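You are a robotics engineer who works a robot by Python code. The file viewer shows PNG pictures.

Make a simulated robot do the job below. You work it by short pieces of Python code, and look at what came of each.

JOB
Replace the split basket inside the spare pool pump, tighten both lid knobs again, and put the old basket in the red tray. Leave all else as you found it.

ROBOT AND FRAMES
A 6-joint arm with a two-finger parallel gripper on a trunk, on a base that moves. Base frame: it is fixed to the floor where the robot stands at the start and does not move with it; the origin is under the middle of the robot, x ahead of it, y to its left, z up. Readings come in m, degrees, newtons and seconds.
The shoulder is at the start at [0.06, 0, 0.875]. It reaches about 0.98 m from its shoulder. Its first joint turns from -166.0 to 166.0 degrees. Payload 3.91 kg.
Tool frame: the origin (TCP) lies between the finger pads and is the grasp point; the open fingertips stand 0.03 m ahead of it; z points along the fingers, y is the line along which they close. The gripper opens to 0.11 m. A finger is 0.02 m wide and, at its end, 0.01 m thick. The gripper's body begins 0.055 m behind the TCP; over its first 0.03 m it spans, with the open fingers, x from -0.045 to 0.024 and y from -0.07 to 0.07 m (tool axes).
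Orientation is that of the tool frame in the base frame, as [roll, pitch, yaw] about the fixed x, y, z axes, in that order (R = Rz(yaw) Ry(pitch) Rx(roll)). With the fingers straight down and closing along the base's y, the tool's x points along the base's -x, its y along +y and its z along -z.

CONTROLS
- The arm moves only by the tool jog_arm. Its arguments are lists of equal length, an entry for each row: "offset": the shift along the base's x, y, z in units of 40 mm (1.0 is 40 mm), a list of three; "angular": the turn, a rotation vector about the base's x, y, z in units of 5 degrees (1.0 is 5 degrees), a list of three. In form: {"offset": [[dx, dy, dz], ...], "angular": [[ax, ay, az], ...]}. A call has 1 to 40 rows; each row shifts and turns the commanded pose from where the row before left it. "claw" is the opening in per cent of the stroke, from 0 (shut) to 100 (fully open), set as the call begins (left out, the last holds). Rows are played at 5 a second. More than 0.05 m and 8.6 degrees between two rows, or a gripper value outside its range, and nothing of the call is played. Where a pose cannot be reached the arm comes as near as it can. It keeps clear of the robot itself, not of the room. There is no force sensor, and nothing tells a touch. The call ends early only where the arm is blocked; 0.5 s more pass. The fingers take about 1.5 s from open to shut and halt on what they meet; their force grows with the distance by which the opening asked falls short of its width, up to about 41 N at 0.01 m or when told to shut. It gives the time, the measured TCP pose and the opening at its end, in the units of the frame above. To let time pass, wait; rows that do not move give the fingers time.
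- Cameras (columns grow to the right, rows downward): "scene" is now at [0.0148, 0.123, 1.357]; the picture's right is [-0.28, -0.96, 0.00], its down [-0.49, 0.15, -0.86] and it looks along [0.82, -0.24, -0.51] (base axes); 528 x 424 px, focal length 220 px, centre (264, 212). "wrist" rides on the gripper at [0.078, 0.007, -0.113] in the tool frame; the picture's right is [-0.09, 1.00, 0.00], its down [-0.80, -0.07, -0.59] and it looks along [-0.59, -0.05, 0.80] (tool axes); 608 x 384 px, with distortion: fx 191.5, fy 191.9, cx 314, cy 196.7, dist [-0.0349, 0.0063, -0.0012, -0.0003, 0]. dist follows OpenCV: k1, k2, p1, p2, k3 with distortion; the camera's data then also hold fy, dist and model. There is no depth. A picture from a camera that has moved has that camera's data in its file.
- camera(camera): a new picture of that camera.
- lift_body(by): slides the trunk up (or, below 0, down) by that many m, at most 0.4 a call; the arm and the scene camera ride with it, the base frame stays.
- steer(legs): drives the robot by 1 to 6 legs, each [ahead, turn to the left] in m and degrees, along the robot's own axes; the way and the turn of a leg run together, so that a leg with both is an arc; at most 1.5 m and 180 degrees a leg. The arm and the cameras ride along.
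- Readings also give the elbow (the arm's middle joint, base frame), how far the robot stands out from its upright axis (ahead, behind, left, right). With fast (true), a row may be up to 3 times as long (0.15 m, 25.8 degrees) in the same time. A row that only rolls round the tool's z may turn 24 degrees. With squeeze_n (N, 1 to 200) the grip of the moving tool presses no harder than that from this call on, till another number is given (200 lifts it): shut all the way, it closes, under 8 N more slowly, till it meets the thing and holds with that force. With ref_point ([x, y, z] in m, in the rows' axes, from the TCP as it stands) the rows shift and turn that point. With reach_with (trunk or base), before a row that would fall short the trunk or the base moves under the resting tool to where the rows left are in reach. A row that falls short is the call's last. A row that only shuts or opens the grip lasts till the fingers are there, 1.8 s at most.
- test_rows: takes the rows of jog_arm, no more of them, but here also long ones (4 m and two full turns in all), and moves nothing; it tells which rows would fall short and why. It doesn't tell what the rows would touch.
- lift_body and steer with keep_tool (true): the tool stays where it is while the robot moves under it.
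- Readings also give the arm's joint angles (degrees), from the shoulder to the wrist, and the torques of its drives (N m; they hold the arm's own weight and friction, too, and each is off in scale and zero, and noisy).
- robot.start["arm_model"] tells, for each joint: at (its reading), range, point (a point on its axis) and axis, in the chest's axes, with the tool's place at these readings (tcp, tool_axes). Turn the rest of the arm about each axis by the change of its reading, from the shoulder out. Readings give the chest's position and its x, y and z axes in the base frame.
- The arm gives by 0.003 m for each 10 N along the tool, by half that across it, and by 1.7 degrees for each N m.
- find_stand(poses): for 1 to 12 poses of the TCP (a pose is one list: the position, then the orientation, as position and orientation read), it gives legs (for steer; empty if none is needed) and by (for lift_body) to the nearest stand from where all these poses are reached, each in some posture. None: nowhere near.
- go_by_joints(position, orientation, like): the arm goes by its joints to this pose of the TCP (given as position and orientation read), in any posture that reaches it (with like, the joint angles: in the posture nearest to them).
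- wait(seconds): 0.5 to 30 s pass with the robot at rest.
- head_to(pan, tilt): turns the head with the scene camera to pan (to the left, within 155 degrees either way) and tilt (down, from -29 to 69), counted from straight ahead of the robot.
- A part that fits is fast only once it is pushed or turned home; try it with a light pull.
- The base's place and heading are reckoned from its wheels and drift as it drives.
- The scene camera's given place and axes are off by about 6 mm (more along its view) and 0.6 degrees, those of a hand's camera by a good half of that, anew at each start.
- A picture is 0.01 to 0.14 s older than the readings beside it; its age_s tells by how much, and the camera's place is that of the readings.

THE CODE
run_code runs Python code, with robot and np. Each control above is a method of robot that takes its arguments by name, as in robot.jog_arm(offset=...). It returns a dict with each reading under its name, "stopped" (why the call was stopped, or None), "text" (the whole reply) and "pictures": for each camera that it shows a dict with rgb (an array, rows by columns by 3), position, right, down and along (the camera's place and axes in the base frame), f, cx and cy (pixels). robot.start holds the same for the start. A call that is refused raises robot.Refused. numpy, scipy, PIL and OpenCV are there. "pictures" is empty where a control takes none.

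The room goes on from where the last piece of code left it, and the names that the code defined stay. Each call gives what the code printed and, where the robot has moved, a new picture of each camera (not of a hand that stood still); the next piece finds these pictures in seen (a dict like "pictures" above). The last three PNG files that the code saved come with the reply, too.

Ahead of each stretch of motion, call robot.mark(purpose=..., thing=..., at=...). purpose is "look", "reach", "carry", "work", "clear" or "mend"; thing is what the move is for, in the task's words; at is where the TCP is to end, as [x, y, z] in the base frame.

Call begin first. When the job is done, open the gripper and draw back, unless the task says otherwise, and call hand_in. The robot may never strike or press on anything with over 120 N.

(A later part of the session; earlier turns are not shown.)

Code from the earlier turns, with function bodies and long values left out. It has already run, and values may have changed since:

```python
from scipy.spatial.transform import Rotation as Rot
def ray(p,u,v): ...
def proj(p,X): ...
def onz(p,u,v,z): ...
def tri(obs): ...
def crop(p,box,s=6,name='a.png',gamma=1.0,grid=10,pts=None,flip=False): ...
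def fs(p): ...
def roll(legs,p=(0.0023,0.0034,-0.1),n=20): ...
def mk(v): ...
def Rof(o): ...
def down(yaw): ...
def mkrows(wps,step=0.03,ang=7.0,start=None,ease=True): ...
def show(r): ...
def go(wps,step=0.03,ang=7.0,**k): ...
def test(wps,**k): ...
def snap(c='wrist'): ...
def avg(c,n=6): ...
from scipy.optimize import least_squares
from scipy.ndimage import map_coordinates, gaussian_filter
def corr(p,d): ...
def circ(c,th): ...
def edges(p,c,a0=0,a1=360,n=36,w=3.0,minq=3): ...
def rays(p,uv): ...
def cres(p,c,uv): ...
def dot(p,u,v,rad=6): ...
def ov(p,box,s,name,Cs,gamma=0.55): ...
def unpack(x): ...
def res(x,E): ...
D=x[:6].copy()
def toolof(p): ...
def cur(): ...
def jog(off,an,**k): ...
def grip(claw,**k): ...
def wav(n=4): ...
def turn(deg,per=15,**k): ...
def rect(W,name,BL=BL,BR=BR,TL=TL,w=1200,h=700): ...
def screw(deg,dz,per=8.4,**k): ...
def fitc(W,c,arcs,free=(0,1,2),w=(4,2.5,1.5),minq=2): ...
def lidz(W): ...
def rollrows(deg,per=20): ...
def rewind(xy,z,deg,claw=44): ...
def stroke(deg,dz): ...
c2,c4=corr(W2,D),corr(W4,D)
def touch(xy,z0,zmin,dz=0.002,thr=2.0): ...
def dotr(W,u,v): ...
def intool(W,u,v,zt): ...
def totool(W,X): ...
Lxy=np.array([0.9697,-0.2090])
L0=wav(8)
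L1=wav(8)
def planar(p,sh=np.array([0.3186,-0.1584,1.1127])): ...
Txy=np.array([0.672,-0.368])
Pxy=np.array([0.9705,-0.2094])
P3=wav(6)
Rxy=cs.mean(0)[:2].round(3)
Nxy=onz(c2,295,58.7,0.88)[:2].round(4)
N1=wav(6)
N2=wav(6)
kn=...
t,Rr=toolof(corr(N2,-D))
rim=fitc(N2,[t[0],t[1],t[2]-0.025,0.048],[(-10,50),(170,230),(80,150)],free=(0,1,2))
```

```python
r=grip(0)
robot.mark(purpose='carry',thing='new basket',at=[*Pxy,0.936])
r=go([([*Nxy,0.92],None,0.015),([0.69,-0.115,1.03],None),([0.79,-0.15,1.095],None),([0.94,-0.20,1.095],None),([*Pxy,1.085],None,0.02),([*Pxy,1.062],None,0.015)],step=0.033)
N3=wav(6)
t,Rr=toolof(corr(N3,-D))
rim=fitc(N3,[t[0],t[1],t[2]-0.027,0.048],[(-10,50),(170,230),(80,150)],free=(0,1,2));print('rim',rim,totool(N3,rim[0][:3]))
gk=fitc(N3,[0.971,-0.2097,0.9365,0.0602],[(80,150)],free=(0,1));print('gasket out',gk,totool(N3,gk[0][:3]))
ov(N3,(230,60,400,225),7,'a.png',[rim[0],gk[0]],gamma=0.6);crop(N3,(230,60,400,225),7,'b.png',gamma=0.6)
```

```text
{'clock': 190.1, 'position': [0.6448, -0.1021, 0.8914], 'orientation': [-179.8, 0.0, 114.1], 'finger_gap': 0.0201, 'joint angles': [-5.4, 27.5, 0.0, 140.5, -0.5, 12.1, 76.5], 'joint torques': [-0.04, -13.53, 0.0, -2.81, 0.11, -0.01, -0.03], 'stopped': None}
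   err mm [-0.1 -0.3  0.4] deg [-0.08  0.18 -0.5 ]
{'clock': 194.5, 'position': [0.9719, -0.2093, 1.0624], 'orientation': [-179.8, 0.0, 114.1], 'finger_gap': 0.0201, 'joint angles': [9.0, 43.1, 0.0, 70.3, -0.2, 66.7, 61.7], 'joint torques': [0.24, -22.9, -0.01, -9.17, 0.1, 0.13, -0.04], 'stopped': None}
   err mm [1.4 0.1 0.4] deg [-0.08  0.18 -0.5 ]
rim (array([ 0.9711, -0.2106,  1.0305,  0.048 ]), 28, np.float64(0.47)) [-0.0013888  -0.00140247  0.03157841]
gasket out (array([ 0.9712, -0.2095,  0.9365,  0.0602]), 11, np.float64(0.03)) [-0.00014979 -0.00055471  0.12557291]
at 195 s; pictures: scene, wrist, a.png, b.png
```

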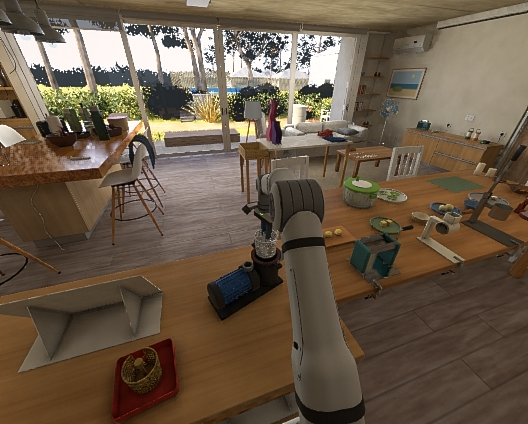

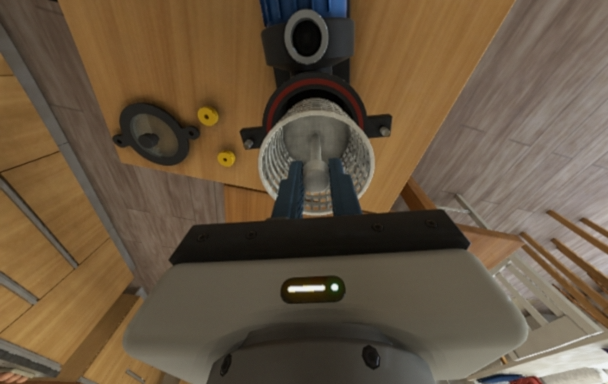

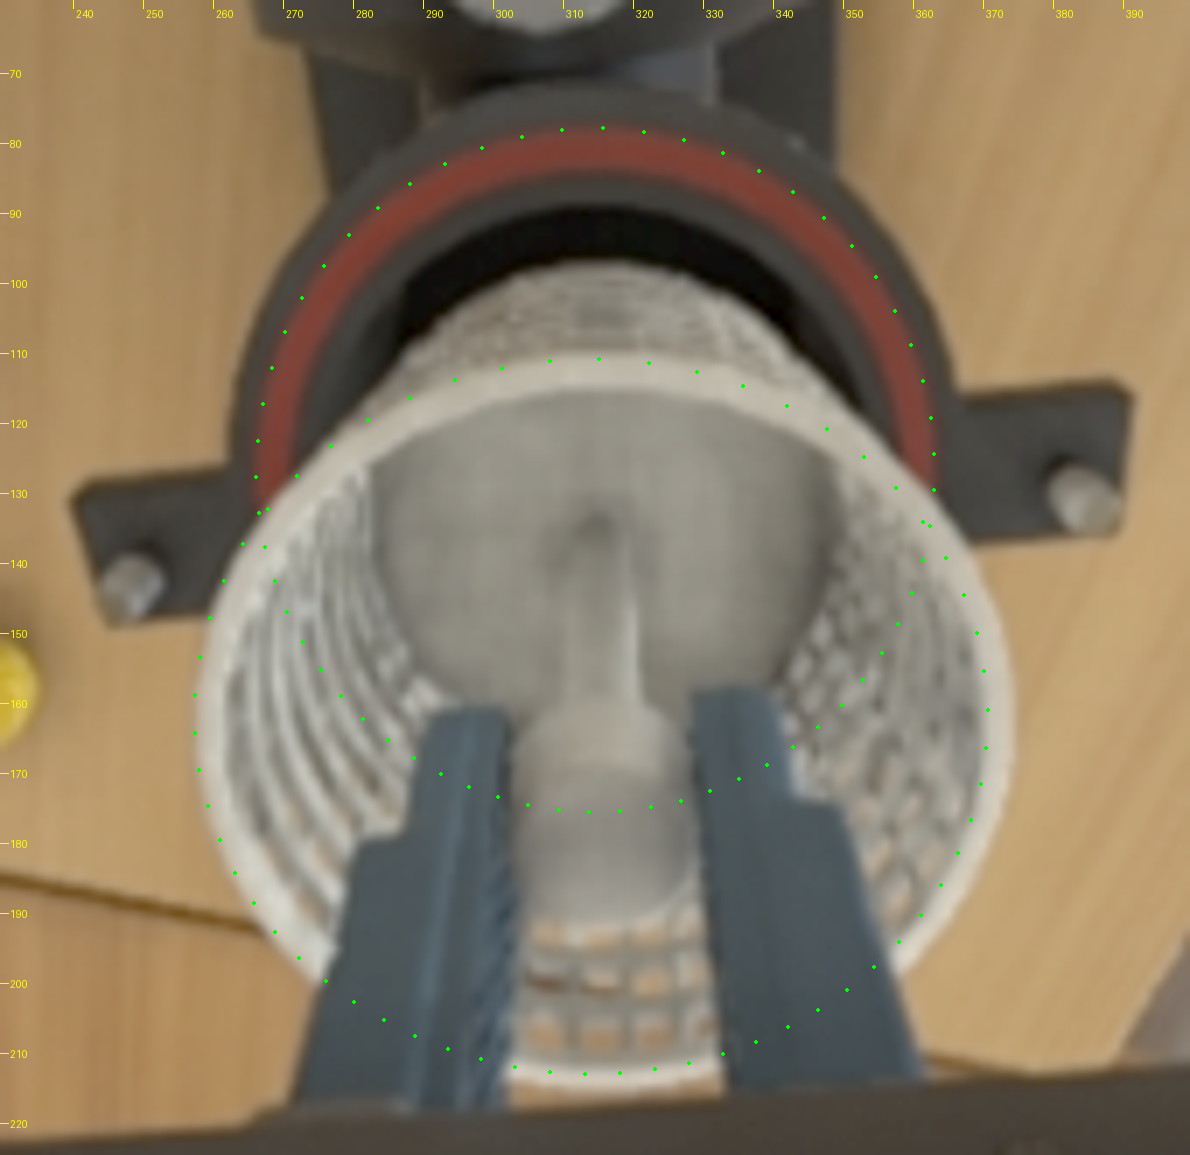

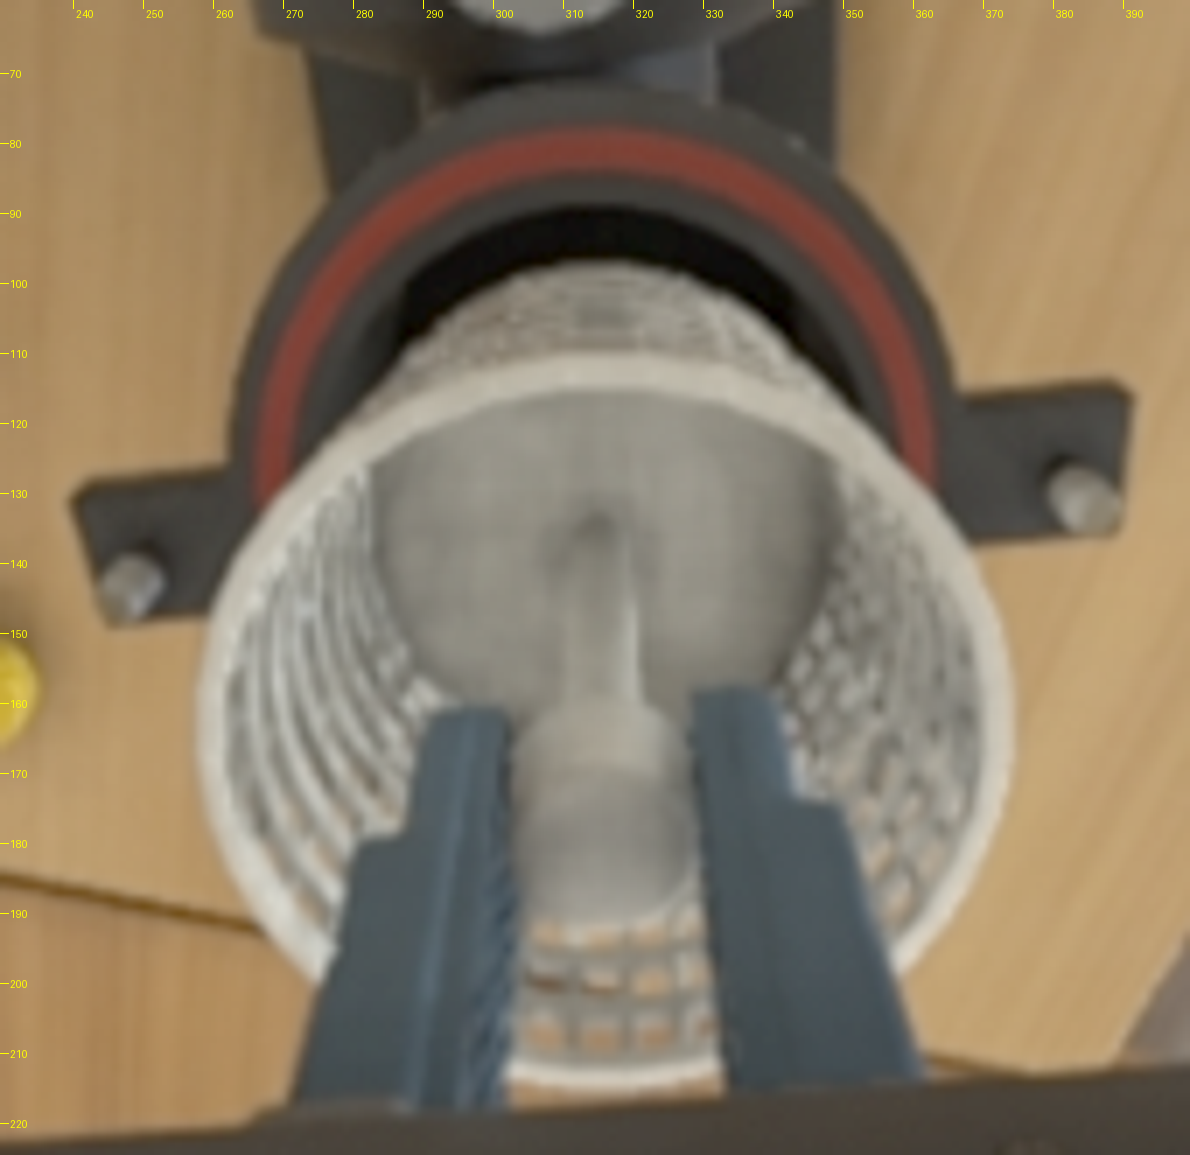

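```python
Pxy2=Pxy+np.array([0.0002,-0.0005])
r=go([([*Pxy2,0.962],None)],step=0.016)
N4=wav(4)
if r['joint torques'][1]<-22.3:
    r=go([([*Pxy2,0.940],None)],step=0.007)
N5=wav(4)
crop(N4,(200,50,440,225),5,'a.png',gamma=0.6);crop(N5,(200,50,440,225),5,'b.png',gamma=0.6)
```

```text
{'clock': 196.7, 'position': [0.9703, -0.2105, 0.9624], 'orientation': [-179.8, 0.0, 114.1], 'finger_gap': 0.0201, 'joint angles': [9.1, 49.3, 0.0, 75.1, -0.2, 55.6, 61.6], 'joint torques': [0.41, -23.82, 0.05, -8.58, 0.15, 0.08, -0.04], 'stopped': None}
   err mm [-0.4 -0.6  0.4] deg [-0.08  0.18 -0.5 ]
{'clock': 198.2, 'position': [0.9707, -0.2094, 0.9407], 'orientation': [-179.8, 0.0, 114.1], 'finger_gap': 0.0201, 'joint angles': [9.1, 51.0, 0.0, 75.5, -0.2, 53.6, 61.7], 'joint torques': [-0.04, -24.13, 0.02, -8.26, 0.1, 0.06, -0.01], 'stopped': None}
   err mm [-0.   0.5  0.7] deg [-0.08  0.18 -0.5 ]
at 198 s; pictures: scene, wrist, a.png, b.png
```

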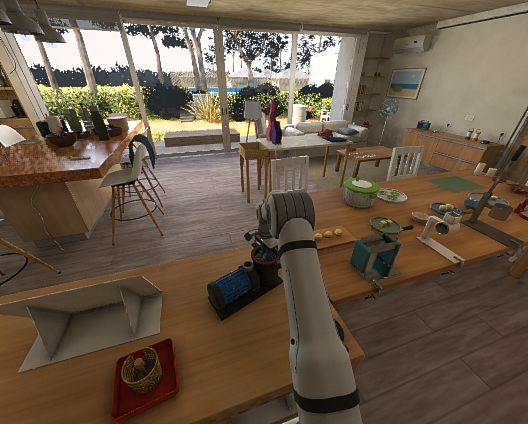

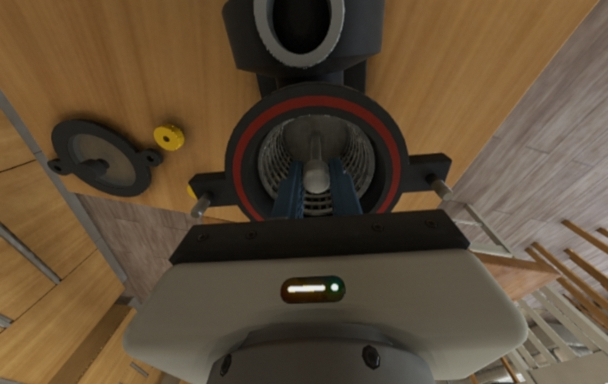

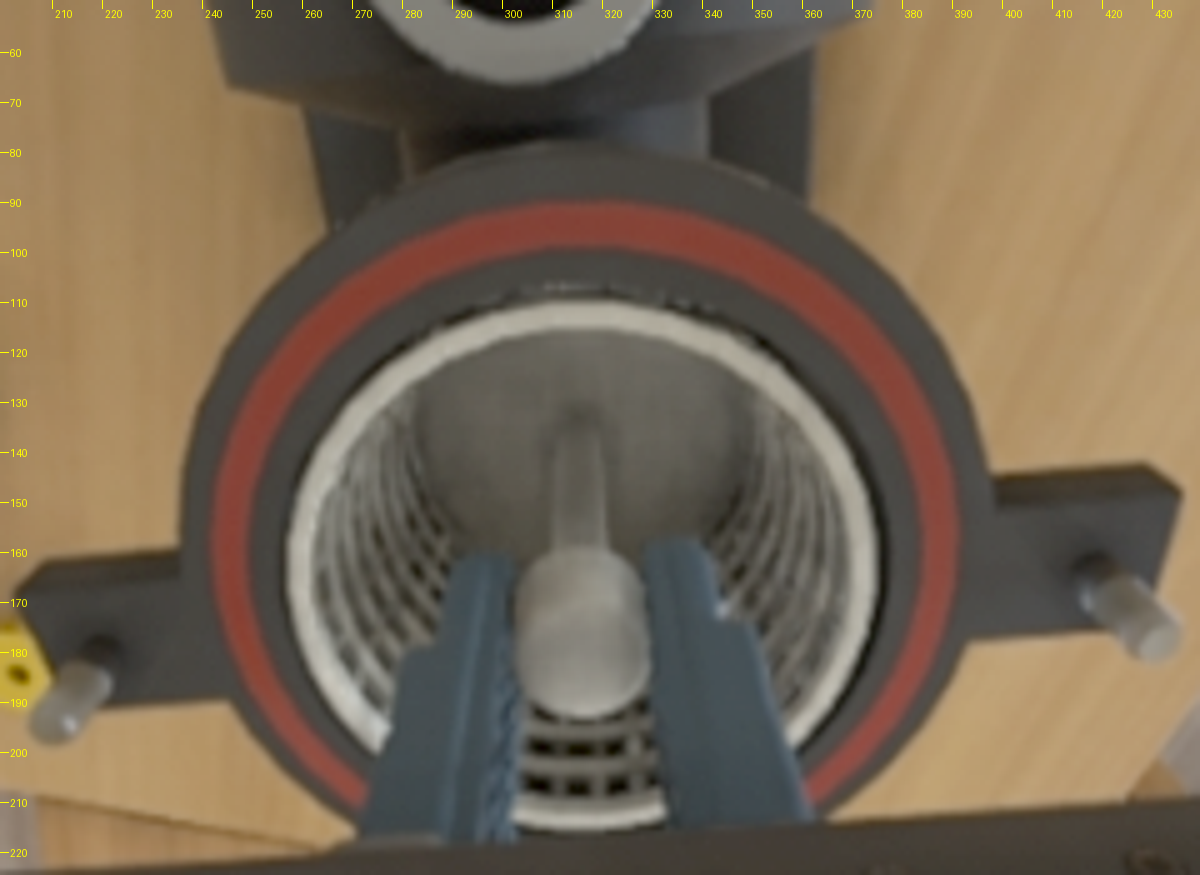

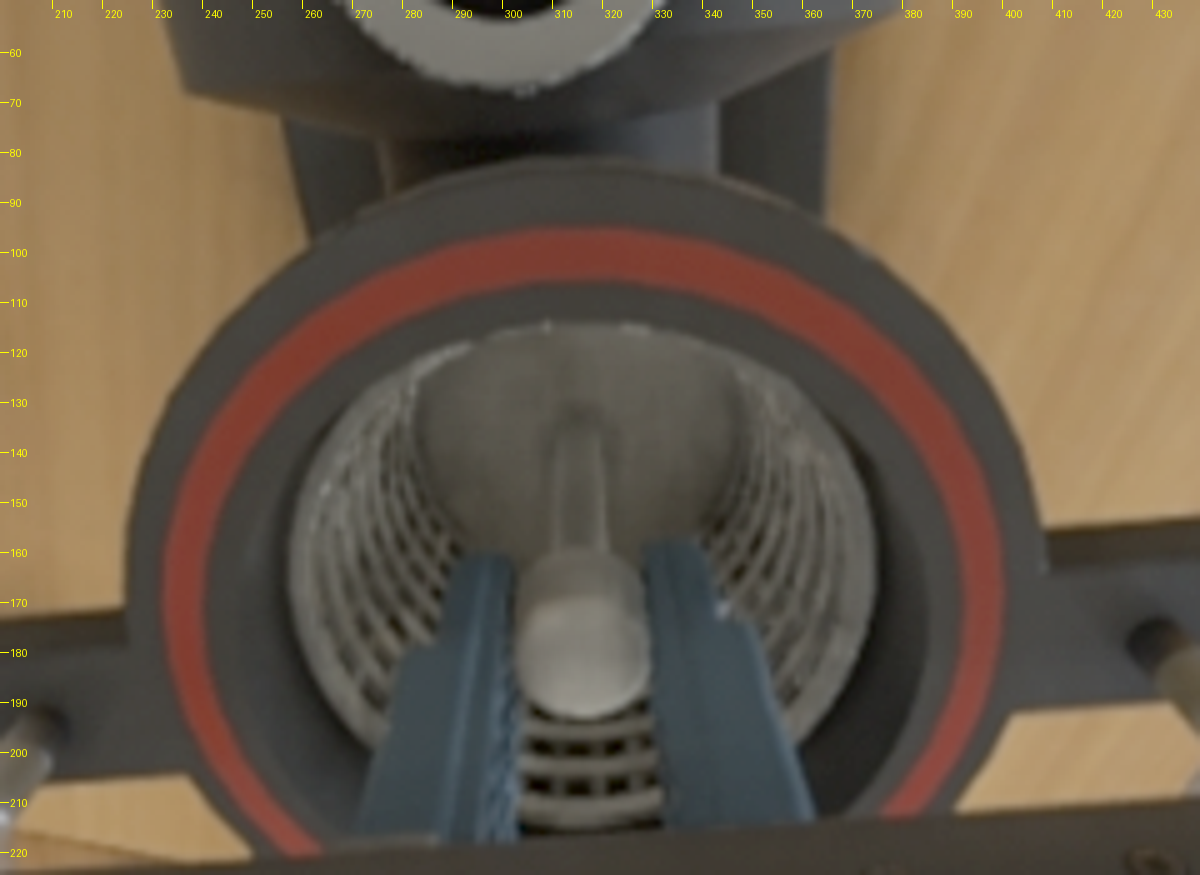

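```python
robot.mark(purpose='work',thing='new basket',at=[*Pxy2,0.935])
r=go([([*Pxy2,0.9325],None)],step=0.004)
N6=wav(6)
for nm,W in(('new',N6),('old',P3)):
    t,Rr=toolof(corr(W,-D))
    gk=fitc(W,[t[0],t[1],t[2]+0.001,0.0602],[(10,220)],free=(0,1,2));print(nm,'gasket',gk,totool(W,gk[0][:3]))
    kn=fitc(W,[t[0],t[1],t[2]-0.011,0.0107],[(230,360)],free=(0,1));print(nm,'head',kn,totool(W,kn[0][:3]))
crop(N6,(200,50,440,225),6,'a.png',gamma=0.5)
```

```text
{'clock': 198.7, 'position': [0.9699, -0.21, 0.9351], 'orientation': [-179.9, 0.0, 114.1], 'finger_gap': 0.0201, 'joint angles': [9.1, 51.4, 0.0, 75.5, -0.1, 53.1, 61.6], 'joint torques': [-0.07, -19.19, 0.05, -5.61, -0.01, -0.22, 0.06], 'stopped': None}
   err mm [-0.8 -0.1  2.6] deg [-0.04  0.09 -0.5 ]
new gasket (array([ 0.9723, -0.21  ,  0.9371,  0.0602]), 35, np.float64(0.08)) [-3.06486976e-04  8.73708375e-04  6.77070351e-06]
new head (array([ 0.9717, -0.2097,  0.9261,  0.0107]), 21, np.float64(0.09)) [0.00023537 0.00048189 0.0110069 ]
old gasket (array([ 0.9716, -0.2104,  0.9375,  0.0602]), 35, np.float64(0.06)) [-0.00044473  0.00078814 -0.00092687]
old head (array([ 0.9712, -0.2107,  0.9256,  0.0107]), 21, np.float64(0.09)) [-0.00053542  0.00034249  0.01097495]
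at 199 s; pictures: scene, wrist, a.png
```

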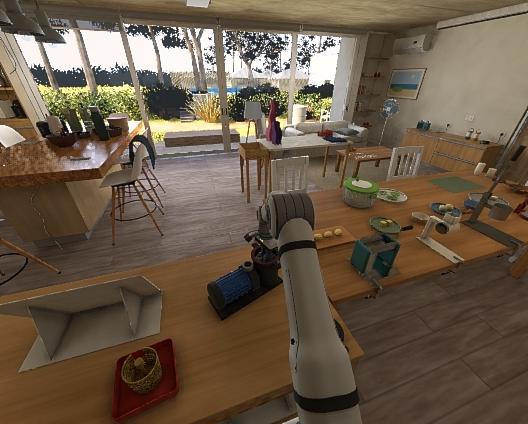

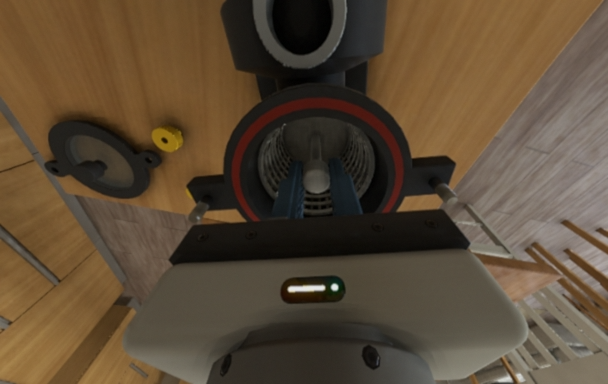

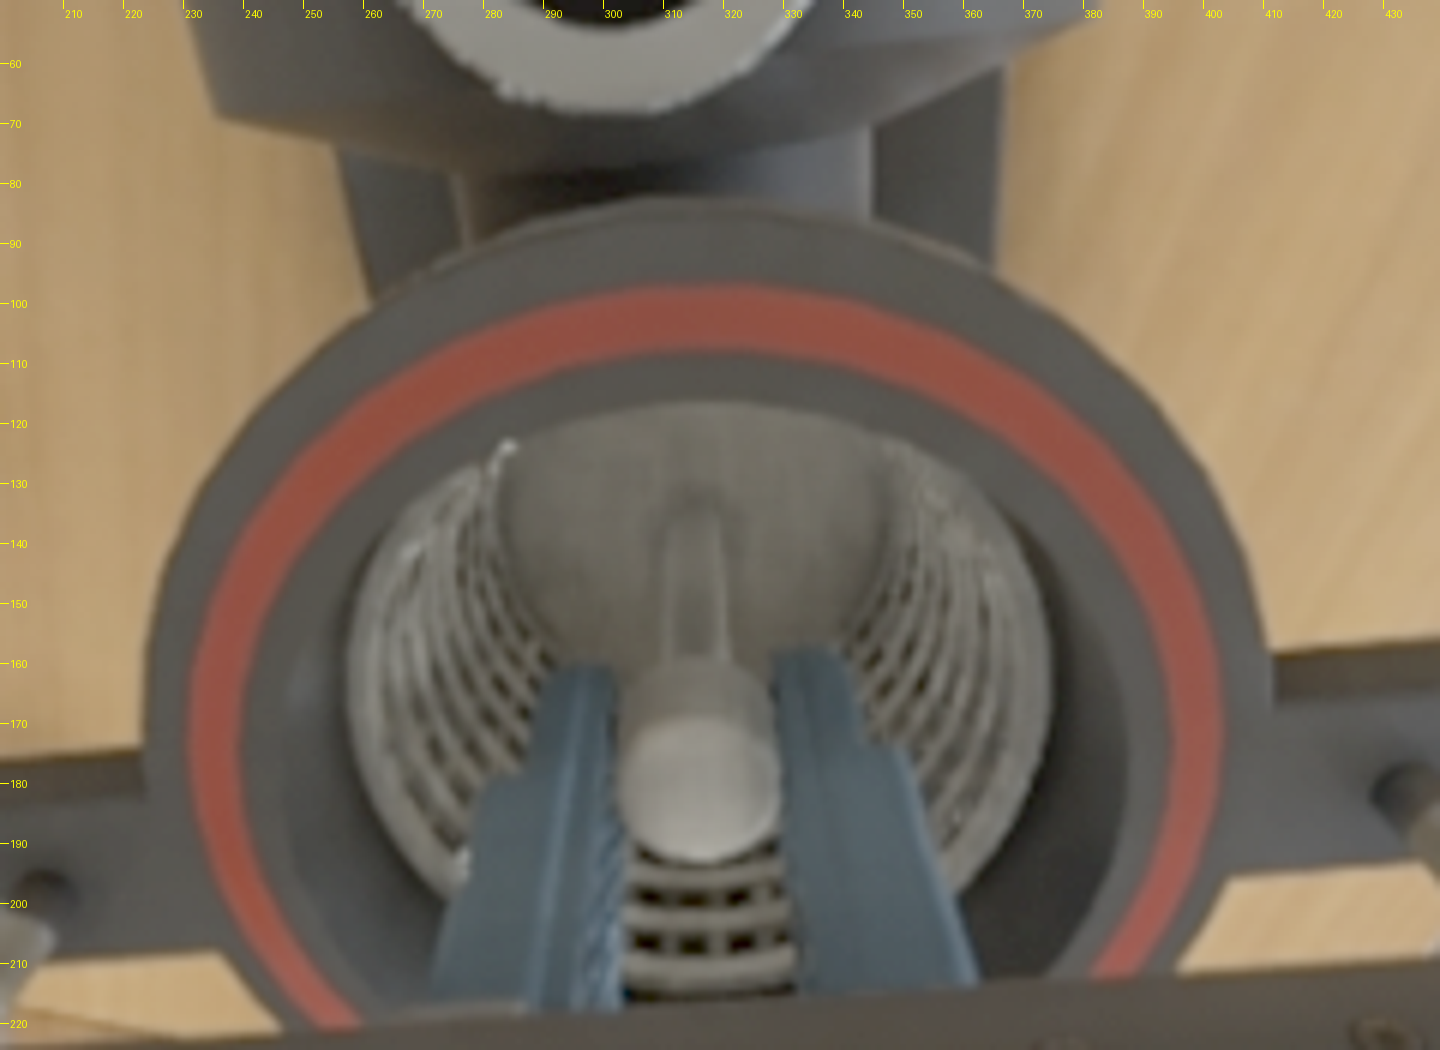

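```python
r=go([([*Pxy2,0.9355],None)])
robot.mark(purpose='clear',thing='new basket',at=[*Pxy2,1.0])
r=grip(34)
r=go([([*Pxy2,0.995],None)],step=0.018)
N7=wav(6)
robot.mark(purpose='reach',thing='pump lid',at=[*Txy,0.83])
r=go([([0.93,-0.23,1.012],None),([0.84,-0.277,1.005],None),([0.73,-0.337,0.96],None),([*Txy,0.88],None),([*Txy,0.8297],None,0.014)],step=0.03,claw=42)
L5=wav(8)
crop(N7,(220,70,420,225),6,'a.png',gamma=0.6);crop(L5,(190,70,450,225),6,'b.png',gamma=0.5)
```

```text
{'clock': 199.4, 'position': [0.9697, -0.2105, 0.9359], 'orientation': [-179.9, 0.0, 114.1], 'finger_gap': 0.0201, 'joint angles': [9.2, 51.3, 0.0, 75.6, -0.1, 53.1, 61.5], 'joint torques': [-0.02, -22.38, 0.11, -7.78, -0.11, 0.19, 0.02], 'stopped': None}
   err mm [-1.  -0.6  0.4] deg [-0.04  0.09 -0.5 ]
{'clock': 199.9, 'position': [0.9711, -0.2112, 0.9343], 'orientation': [-179.8, -0.1, 114.1], 'finger_gap': 0.0372, 'joint angles': [9.2, 51.5, 0.0, 75.6, -0.1, 53.1, 61.6], 'joint torques': [-0.12, -23.66, 0.17, -8.18, 0.06, 0.09, 0.03], 'stopped': None}
   err mm [ 0.4 -1.3 -1.2] deg [ 0.01  0.22 -0.5 ]
{'clock': 201.5, 'position': [0.9714, -0.2096, 0.995], 'orientation': [-179.9, 0.0, 114.1], 'finger_gap': 0.0372, 'joint angles': [9.1, 46.9, 0.0, 74.2, -0.1, 59.0, 61.7], 'joint torques': [-0.03, -23.33, -0.01, -8.24, 0.09, 0.08, -0.02], 'stopped': None}
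   err mm [0.7 0.3 0. ] deg [-0.04  0.09 -0.5 ]
{'clock': 205.8, 'position': [0.6708, -0.3678, 0.8294], 'orientation': [-179.9, 0.0, 114.1], 'finger_gap': 0.0463, 'joint angles': [35.3, 41.6, 0.0, 125.9, -0.6, 12.5, 36.0], 'joint torques': [-0.04, -17.07, 0.09, -3.23, 0.05, -0.05, -0.02], 'stopped': None}
   err mm [-1.2  0.2 -0.3] deg [-0.04  0.09 -0.5 ]
at 206 s; pictures: scene, wrist, a.png, b.png
```

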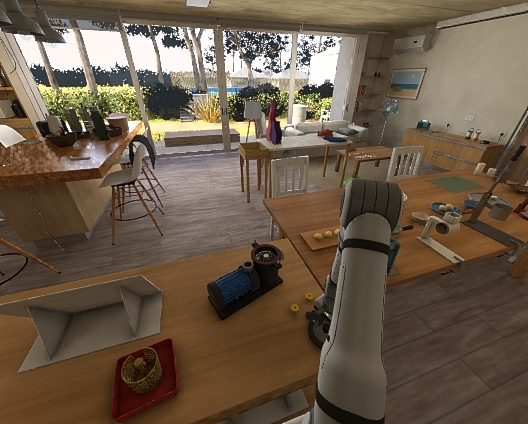

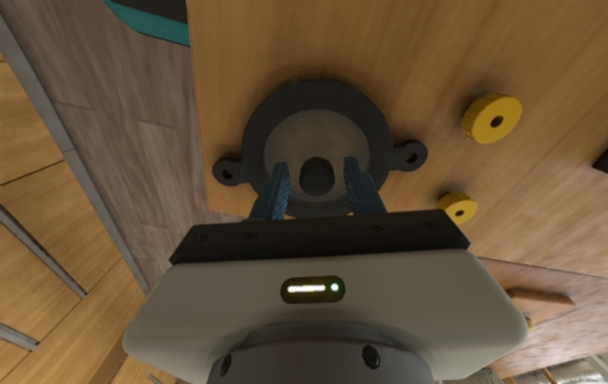

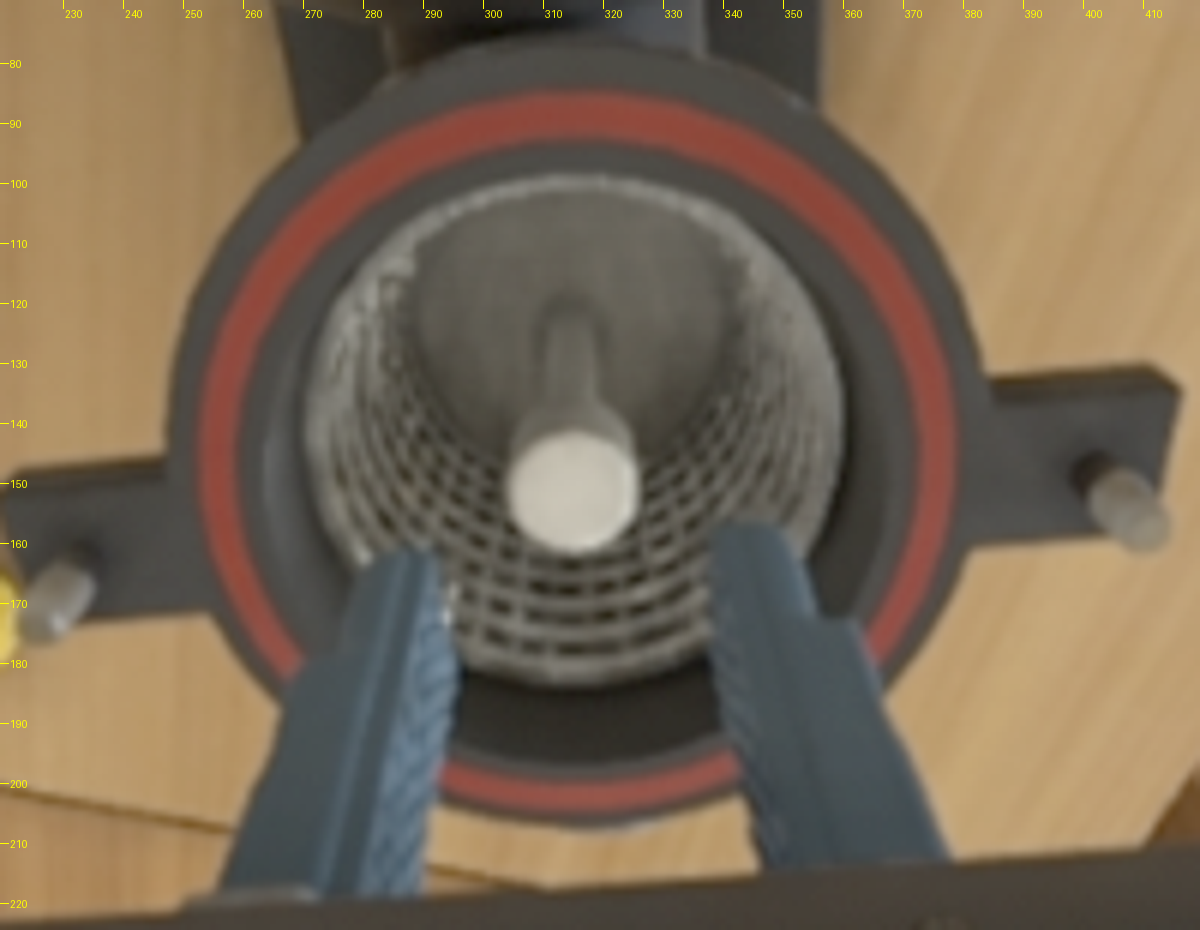

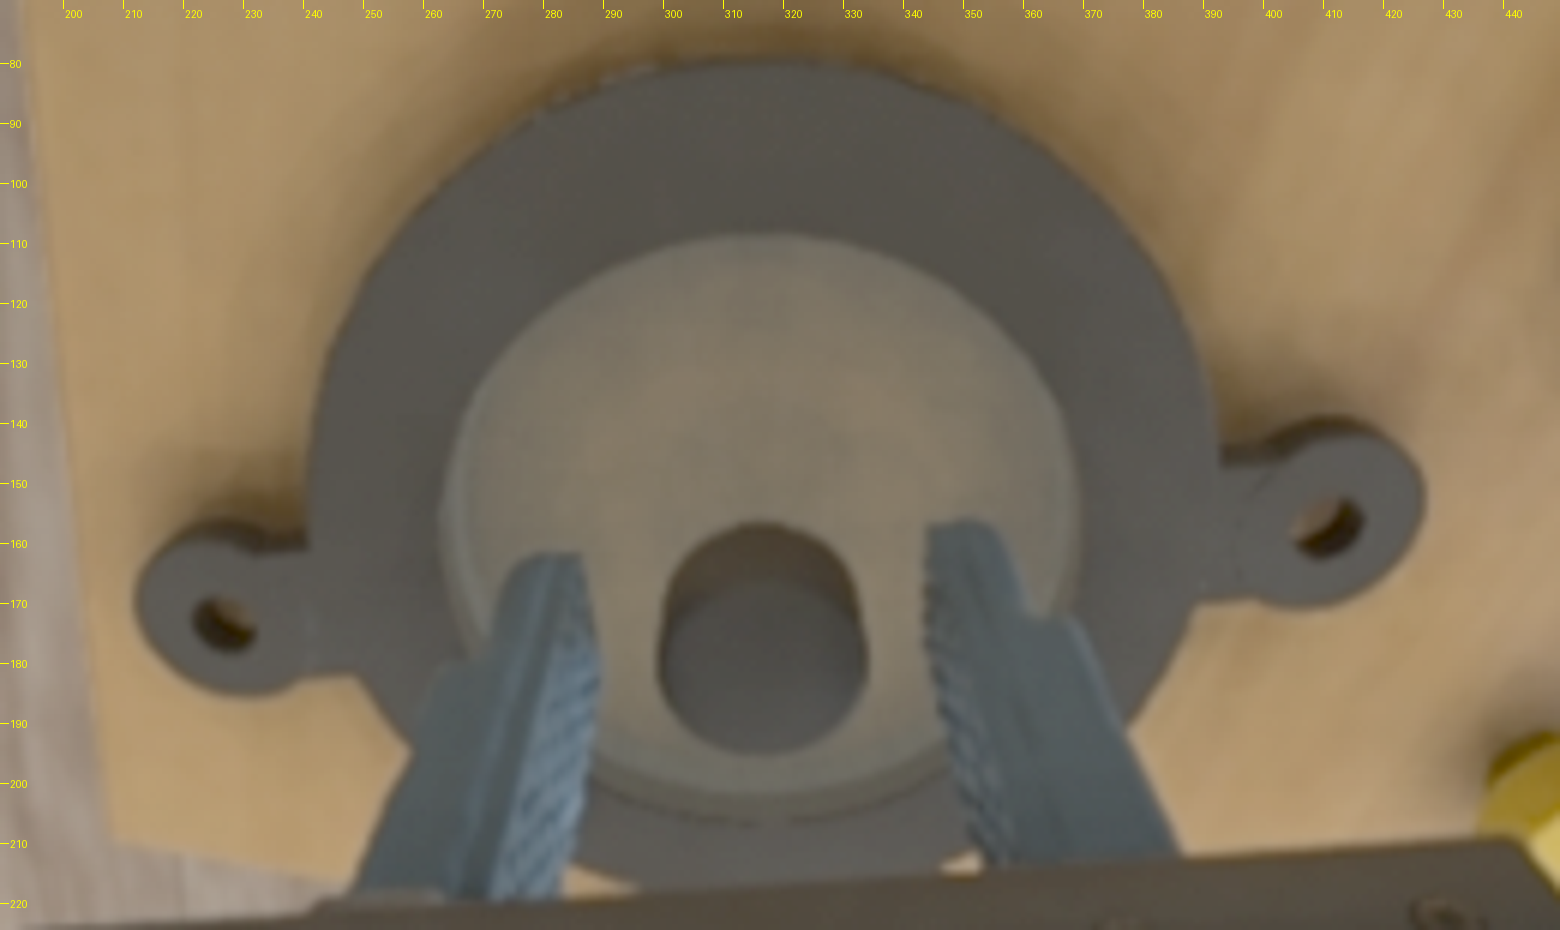

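```python
for W,pp in ((N7,[(226.5,172.3),(409.8,156.5)]),(N4,[(210.5,193.5),(430.5,176.5)])):
    for (u,v),S in zip(pp,[(0.897,-0.243),(1.0445,-0.1757)]):
        o,d=ray(W,u,v); s_=((np.array(S)-o[:2])@d[:2])/(d[:2]@d[:2]); print('stud tip',(o+s_*d).round(4))
r=grip(0)
robot.mark(purpose='carry',thing='pump lid',at=[*Lxy,0.9845])
r=go([([*Txy,0.86],None,0.015),([0.70,-0.353,0.96],None),([0.78,-0.31,1.035],None),([0.93,-0.23,1.045],None),([*Lxy,1.035],None,0.02),([*Lxy,1.011],None,0.01)],step=0.03)
L6=wav(10)
crop(L6,(190,20,450,225),6,'a.png',gamma=0.5)
```

```text
stud tip [ 0.8972 -0.2431  0.9572]
stud tip [ 1.0446 -0.1754  0.9578]
stud tip [ 0.8974 -0.2432  0.9583]
stud tip [ 1.0447 -0.1752  0.9597]
{'clock': 206.8, 'position': [0.6713, -0.3679, 0.8293], 'orientation': [-179.9, 0.0, 114.1], 'finger_gap': 0.0265, 'joint angles': [35.2, 41.6, 0.0, 125.8, -0.6, 12.6, 36.0], 'joint torques': [-0.09, -17.95, 0.07, -3.37, 0.1, 0.02, -0.04], 'stopped': None}
   err mm [-0.7  0.1 -0.4] deg [-0.04  0.09 -0.5 ]
{'clock': 211.6, 'position': [0.9696, -0.2087, 1.0095], 'orientation': [-179.9, 0.0, 114.1], 'finger_gap': 0.0265, 'joint angles': [9.1, 45.8, 0.0, 73.8, -0.1, 60.5, 61.7], 'joint torques': [0.03, -23.99, -0.05, -8.79, 0.08, -0.05, -0.03], 'stopped': None}
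   err mm [-0.1  0.3 -1.5] deg [-0.04  0.09 -0.5 ]
at 212 s; pictures: scene, wrist, a.png
```

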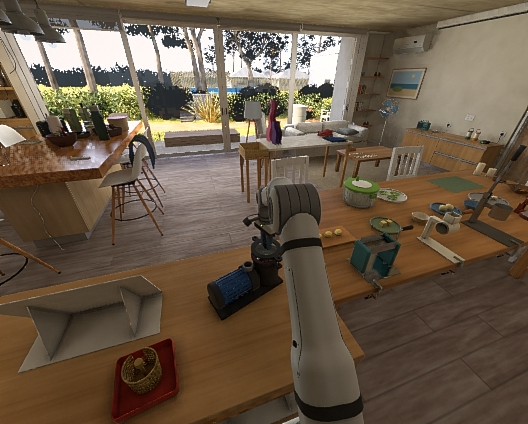

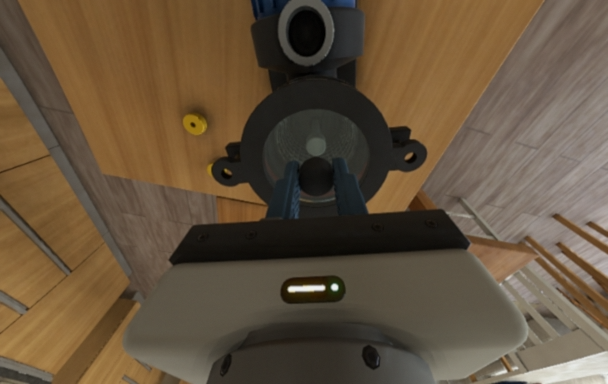

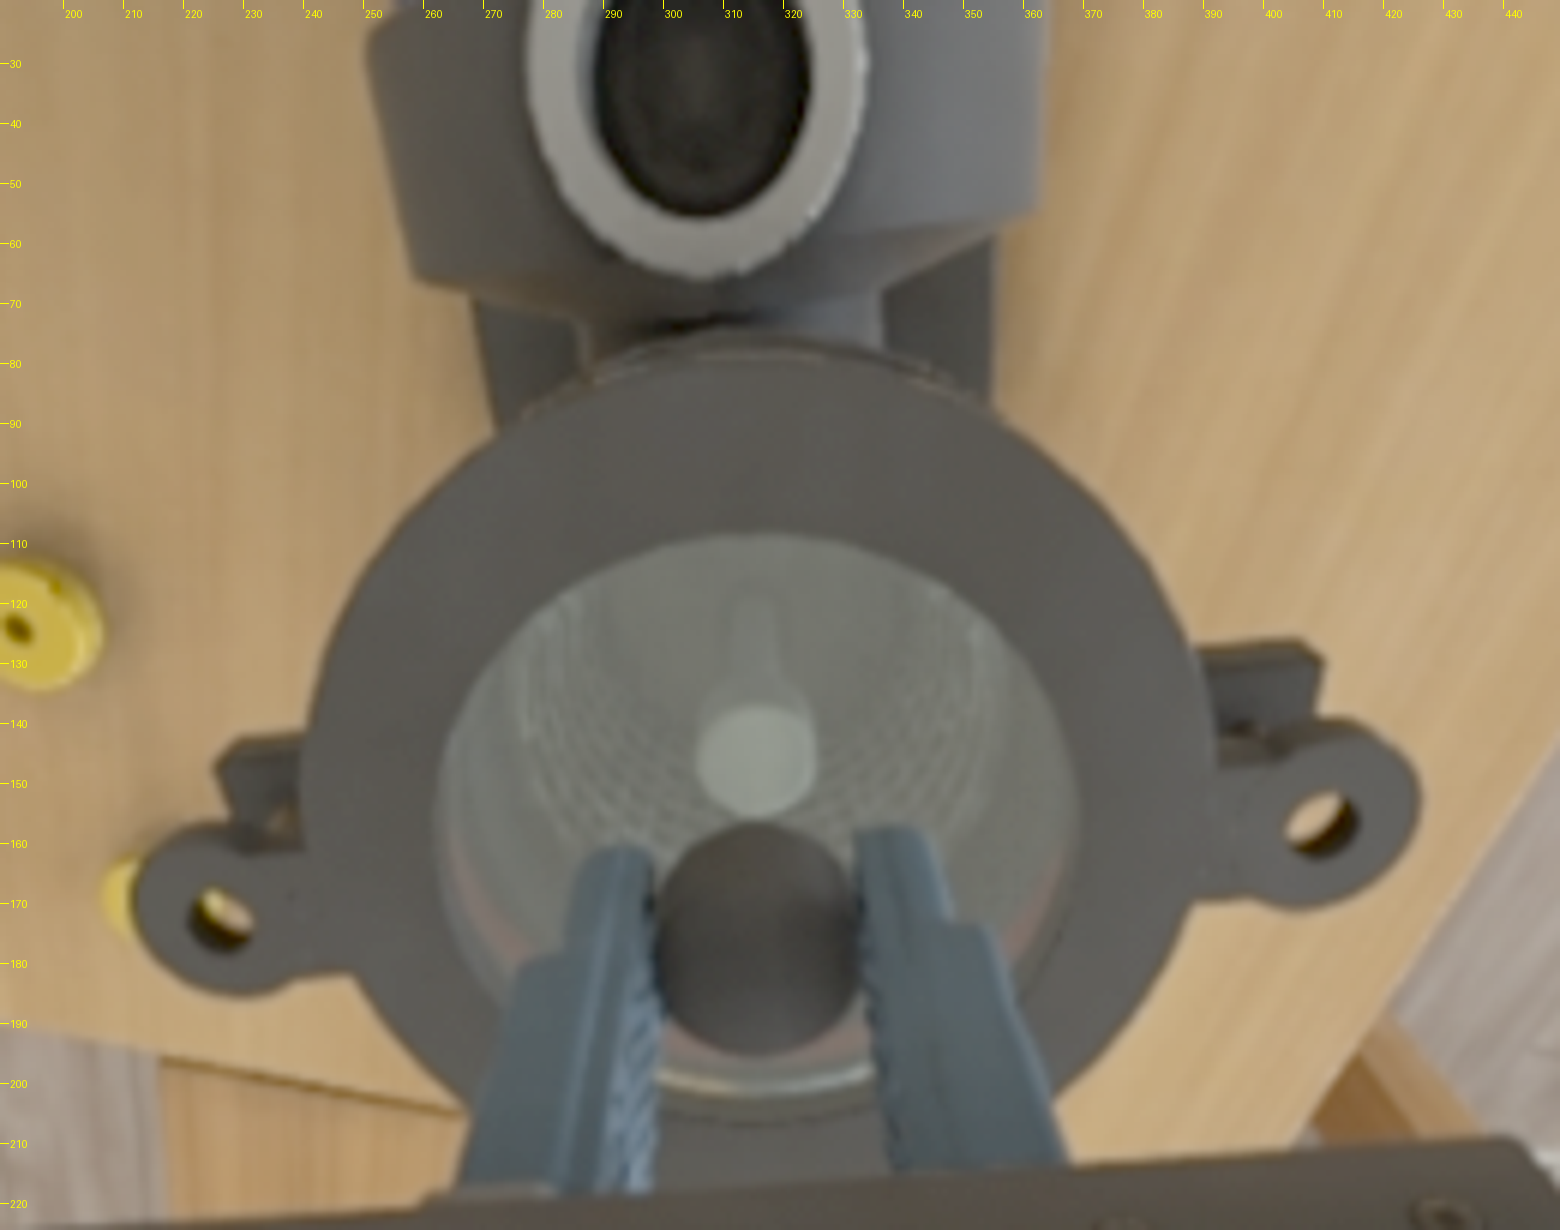

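```python
def patchfit(Wref,Wnew,patches,yaw=True):
    # patches: list of (mask of ref pixels (N,2), z). Finds the rigid move (dx,dy,dz,dyaw about Lxy) of these world points in Wnew's frame
    g=lambda W: gaussian_filter(W['rgb'].astype(float),(0.6,0.6,0))
    Ir,In=g(Wref),g(Wnew); Xs=[];Vs_=[]
    for uv,z in patches:
        d=rays(Wref,uv); X=Wref['position']+d*((z-Wref['position'][2])/d[:,2])[:,None]
        Xs.append(X); Vs_.append(np.stack([map_coordinates(Ir[...,c],[uv[:,1],uv[:,0]],order=1) for c in range(3)],1))
    c0=np.array([*Lxy,0])
    def f(y):
        o=[]
        for X,Vr in zip(Xs,Vs_):
            Y=Rot.from_rotvec([0,0,y[3]/0.08]).apply(X-c0)+c0+y[:3]; uv=proj(Wnew,Y)
            Vn=np.stack([map_coordinates(In[...,c],[uv[:,1],uv[:,0]],order=3,prefilter=False) for c in range(3)],1)
            a=(Vn-Vn.mean(0));b=(Vr-Vr.mean(0)); o.append((a*np.linalg.norm(b)/np.linalg.norm(a)-b).ravel())
        return np.concatenate(o)
    return f
def box(x0,y0,x1,y1):
    X,Y=np.meshgrid(np.arange(x0,x1+1),np.arange(y0,y1+1)); return np.stack([X.ravel(),Y.ravel()],1).astype(float)
def solve(f,y0):
    s=least_squares(lambda y:f(y/1000),np.array(y0,float),loss='soft_l1',f_scale=3,diff_step=None,x_scale=1,jac=lambda y:np.stack([(f((y+e*0.05)/1000)-f((y-e*0.05)/1000))/0.1 for e in np.eye(4)],1))
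    return s.x.round(2),np.abs(s.fun).mean().round(2)
pumpP=[(box(219,140,236,153),0.930),(box(393,123,415,136),0.930),(box(272,2,338,68),0.931)]
lidP=[(box(216,181,262,200),0.9665),(box(372,164,428,190),0.9665),(box(419,143,429,165),0.9665),(box(238,100,262,135),0.9665),(box(366,95,390,122),0.9665),(box(285,104,345,116),0.9665)]
dzc=toolof(corr(L6,-D))[0]-toolof(corr(L1,-D))[0];print(dzc*1000)
a=solve(patchfit(L1,L6,pumpP),[0,0,0,0]);b=solve(patchfit(L1,L6,lidP),[*(dzc*1000),0])
print('pump',a,'lid',b,'lid-pump',b[0]-a[0])
# the same for the seated picture
pumpP0=[(box(210,149,236,157),0.930),(box(395,131,424,140),0.930),(box(268,2,340,68),0.931)]
lidP0=[(uv,0.946) for uv,z in lidP]
lidP0=[(box(230,181,262,200),0.946),(box(372,166,402,190),0.946)]+lidP0[3:]
for W in (L1,L6):
    dzc=toolof(corr(W,-D))[0]-toolof(corr(L0,-D))[0]
    a=solve(patchfit(L0,W,pumpP0),[0,0,0,0]);b=solve(patchfit(L0,W,lidP0),[*(dzc*1000),0])
    print('pump',a,'lid',b,'lid-pump',b[0]-a[0])
```

```text
[-1.61592332  0.21816898  5.25280924]
pump (array([-0.09,  0.  , -0.67,  0.22]), np.float64(1.91)) lid (array([-1.71,  0.68,  5.91,  0.27]), np.float64(2.02)) lid-pump [-1.62  0.68  6.58  0.05]
pump (array([ 0.5 ,  1.31,  2.27, -0.27]), np.float64(2.4)) lid (array([ 1.32,  0.41, 21.68, -0.19]), np.float64(1.64)) lid-pump [ 0.82 -0.9  19.41  0.08]
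pump (array([ 0.43,  1.3 ,  1.69, -0.04]), np.float64(2.82)) lid (array([-0.4 ,  1.09, 27.66,  0.13]), np.float64(2.23)) lid-pump [-0.83 -0.21 25.97  0.17]
at 212 s; pictures: none, as the robot has not moved
```

```python
Lxy2=Lxy+np.array([0.0007,0.0001])
r=go([([*Lxy2,1.008],None),([*Lxy2,0.999],None)],step=0.003)
L7=wav(6)
crop(L7,(190,70,450,225),6,'a.png',gamma=0.5)
```

```text
{'clock': 213.3, 'position': [0.9715, -0.2086, 0.9973], 'orientation': [-179.8, 0.0, 114.1], 'finger_gap': 0.0265, 'joint angles': [9.0, 46.7, 0.0, 74.0, -0.1, 59.3, 61.7], 'joint torques': [-0.07, -24.42, 0.12, -9.2, 0.09, 0.05, -0.02], 'stopped': None}
   err mm [ 1.1  0.3 -1.7] deg [-0.08  0.18 -0.5 ]
at 213 s; pictures: scene, wrist, a.png
```

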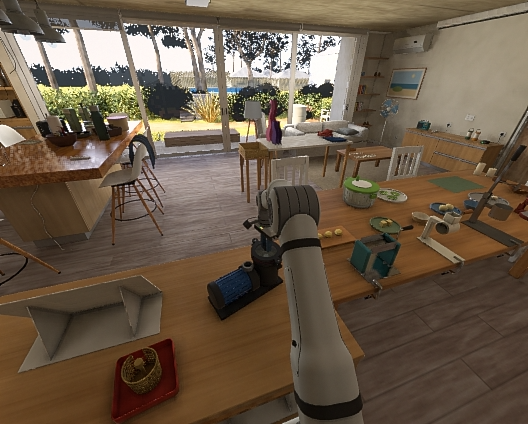

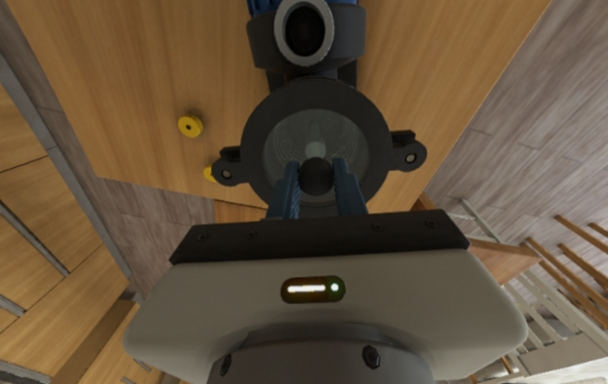

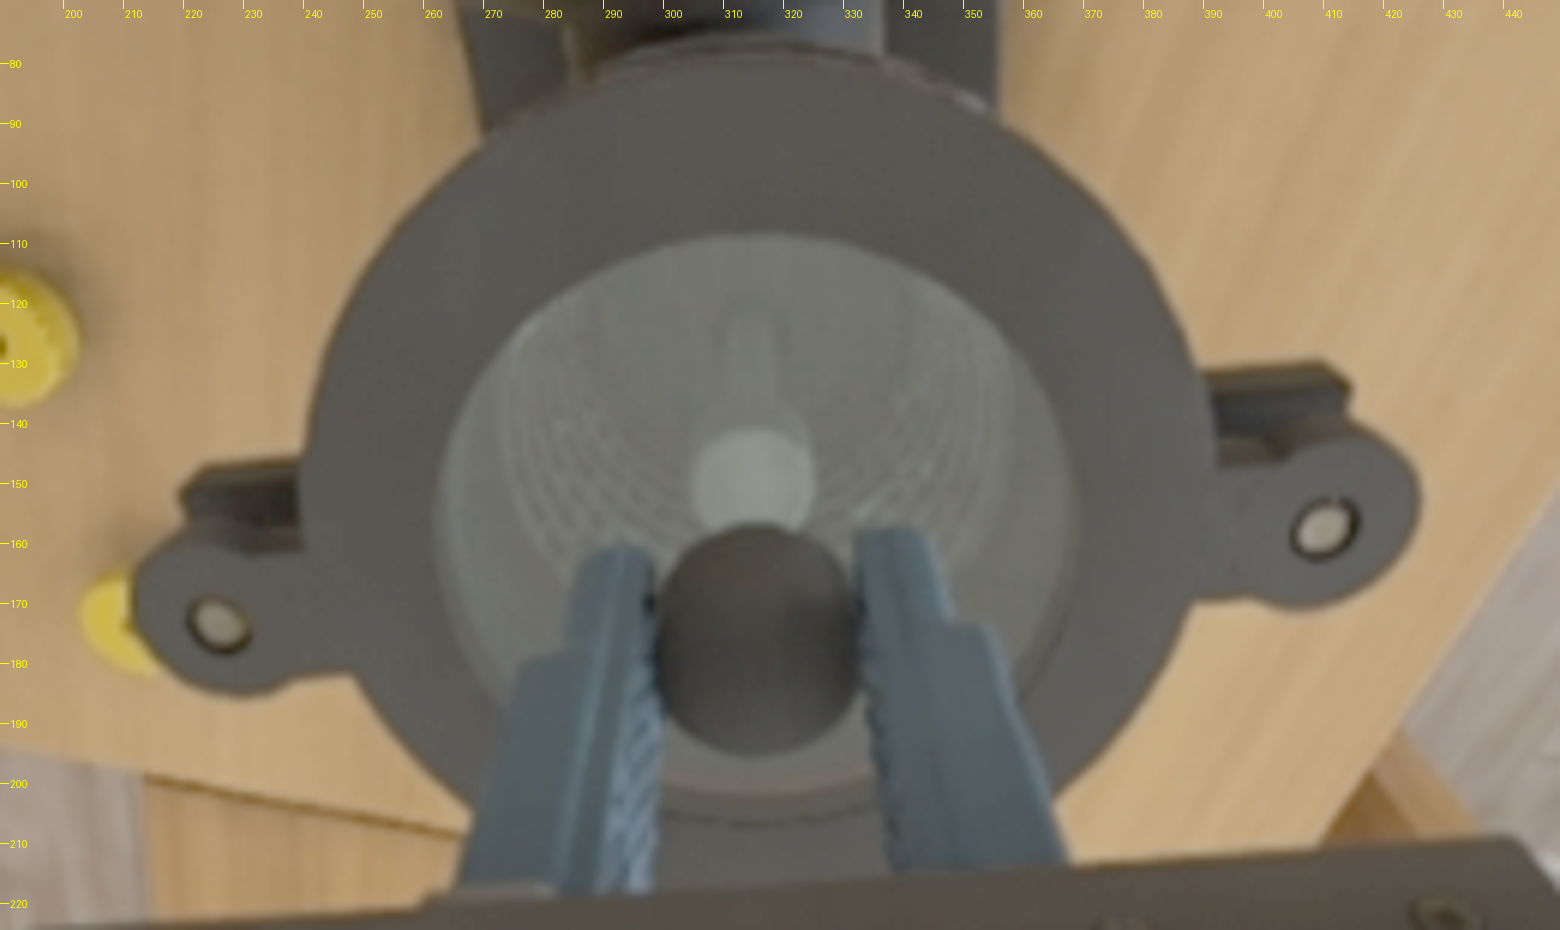

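```python
robot.mark(purpose='work',thing='pump lid',at=[*Lxy2,0.984])
r=go([([*Lxy2,0.9805],None)],step=0.004)
L8=wav(8)
dzc=toolof(corr(L8,-D))[0]-toolof(corr(L0,-D))[0]
a=solve(patchfit(L0,L8,pumpP0),[0,0,0,0]);b=solve(patchfit(L0,L8,lidP0),[*(dzc*1000),0])
print('pump',a,'lid',b,'lid-pump',b[0]-a[0])
crop(L8,(190,70,450,225),6,'a.png',gamma=0.5)
```

```text
{'clock': 214.8, 'position': [0.9708, -0.2096, 0.9822], 'orientation': [-179.9, 0.0, 114.1], 'finger_gap': 0.0265, 'joint angles': [9.0, 47.9, 0.0, 74.4, -0.1, 57.8, 61.7], 'joint torques': [1.48, -20.98, 0.08, -6.95, -0.09, -0.1, -0.08], 'stopped': None}
   err mm [ 0.4 -0.7  1.7] deg [-0.04  0.09 -0.5 ]
pump (array([ 0.62,  1.52,  0.63, -0.08]), np.float64(1.42)) lid (array([0.62, 1.74, 0.42, 0.1 ]), np.float64(0.86)) lid-pump [ 0.    0.22 -0.21  0.18]
at 215 s; pictures: scene, wrist, a.png
```

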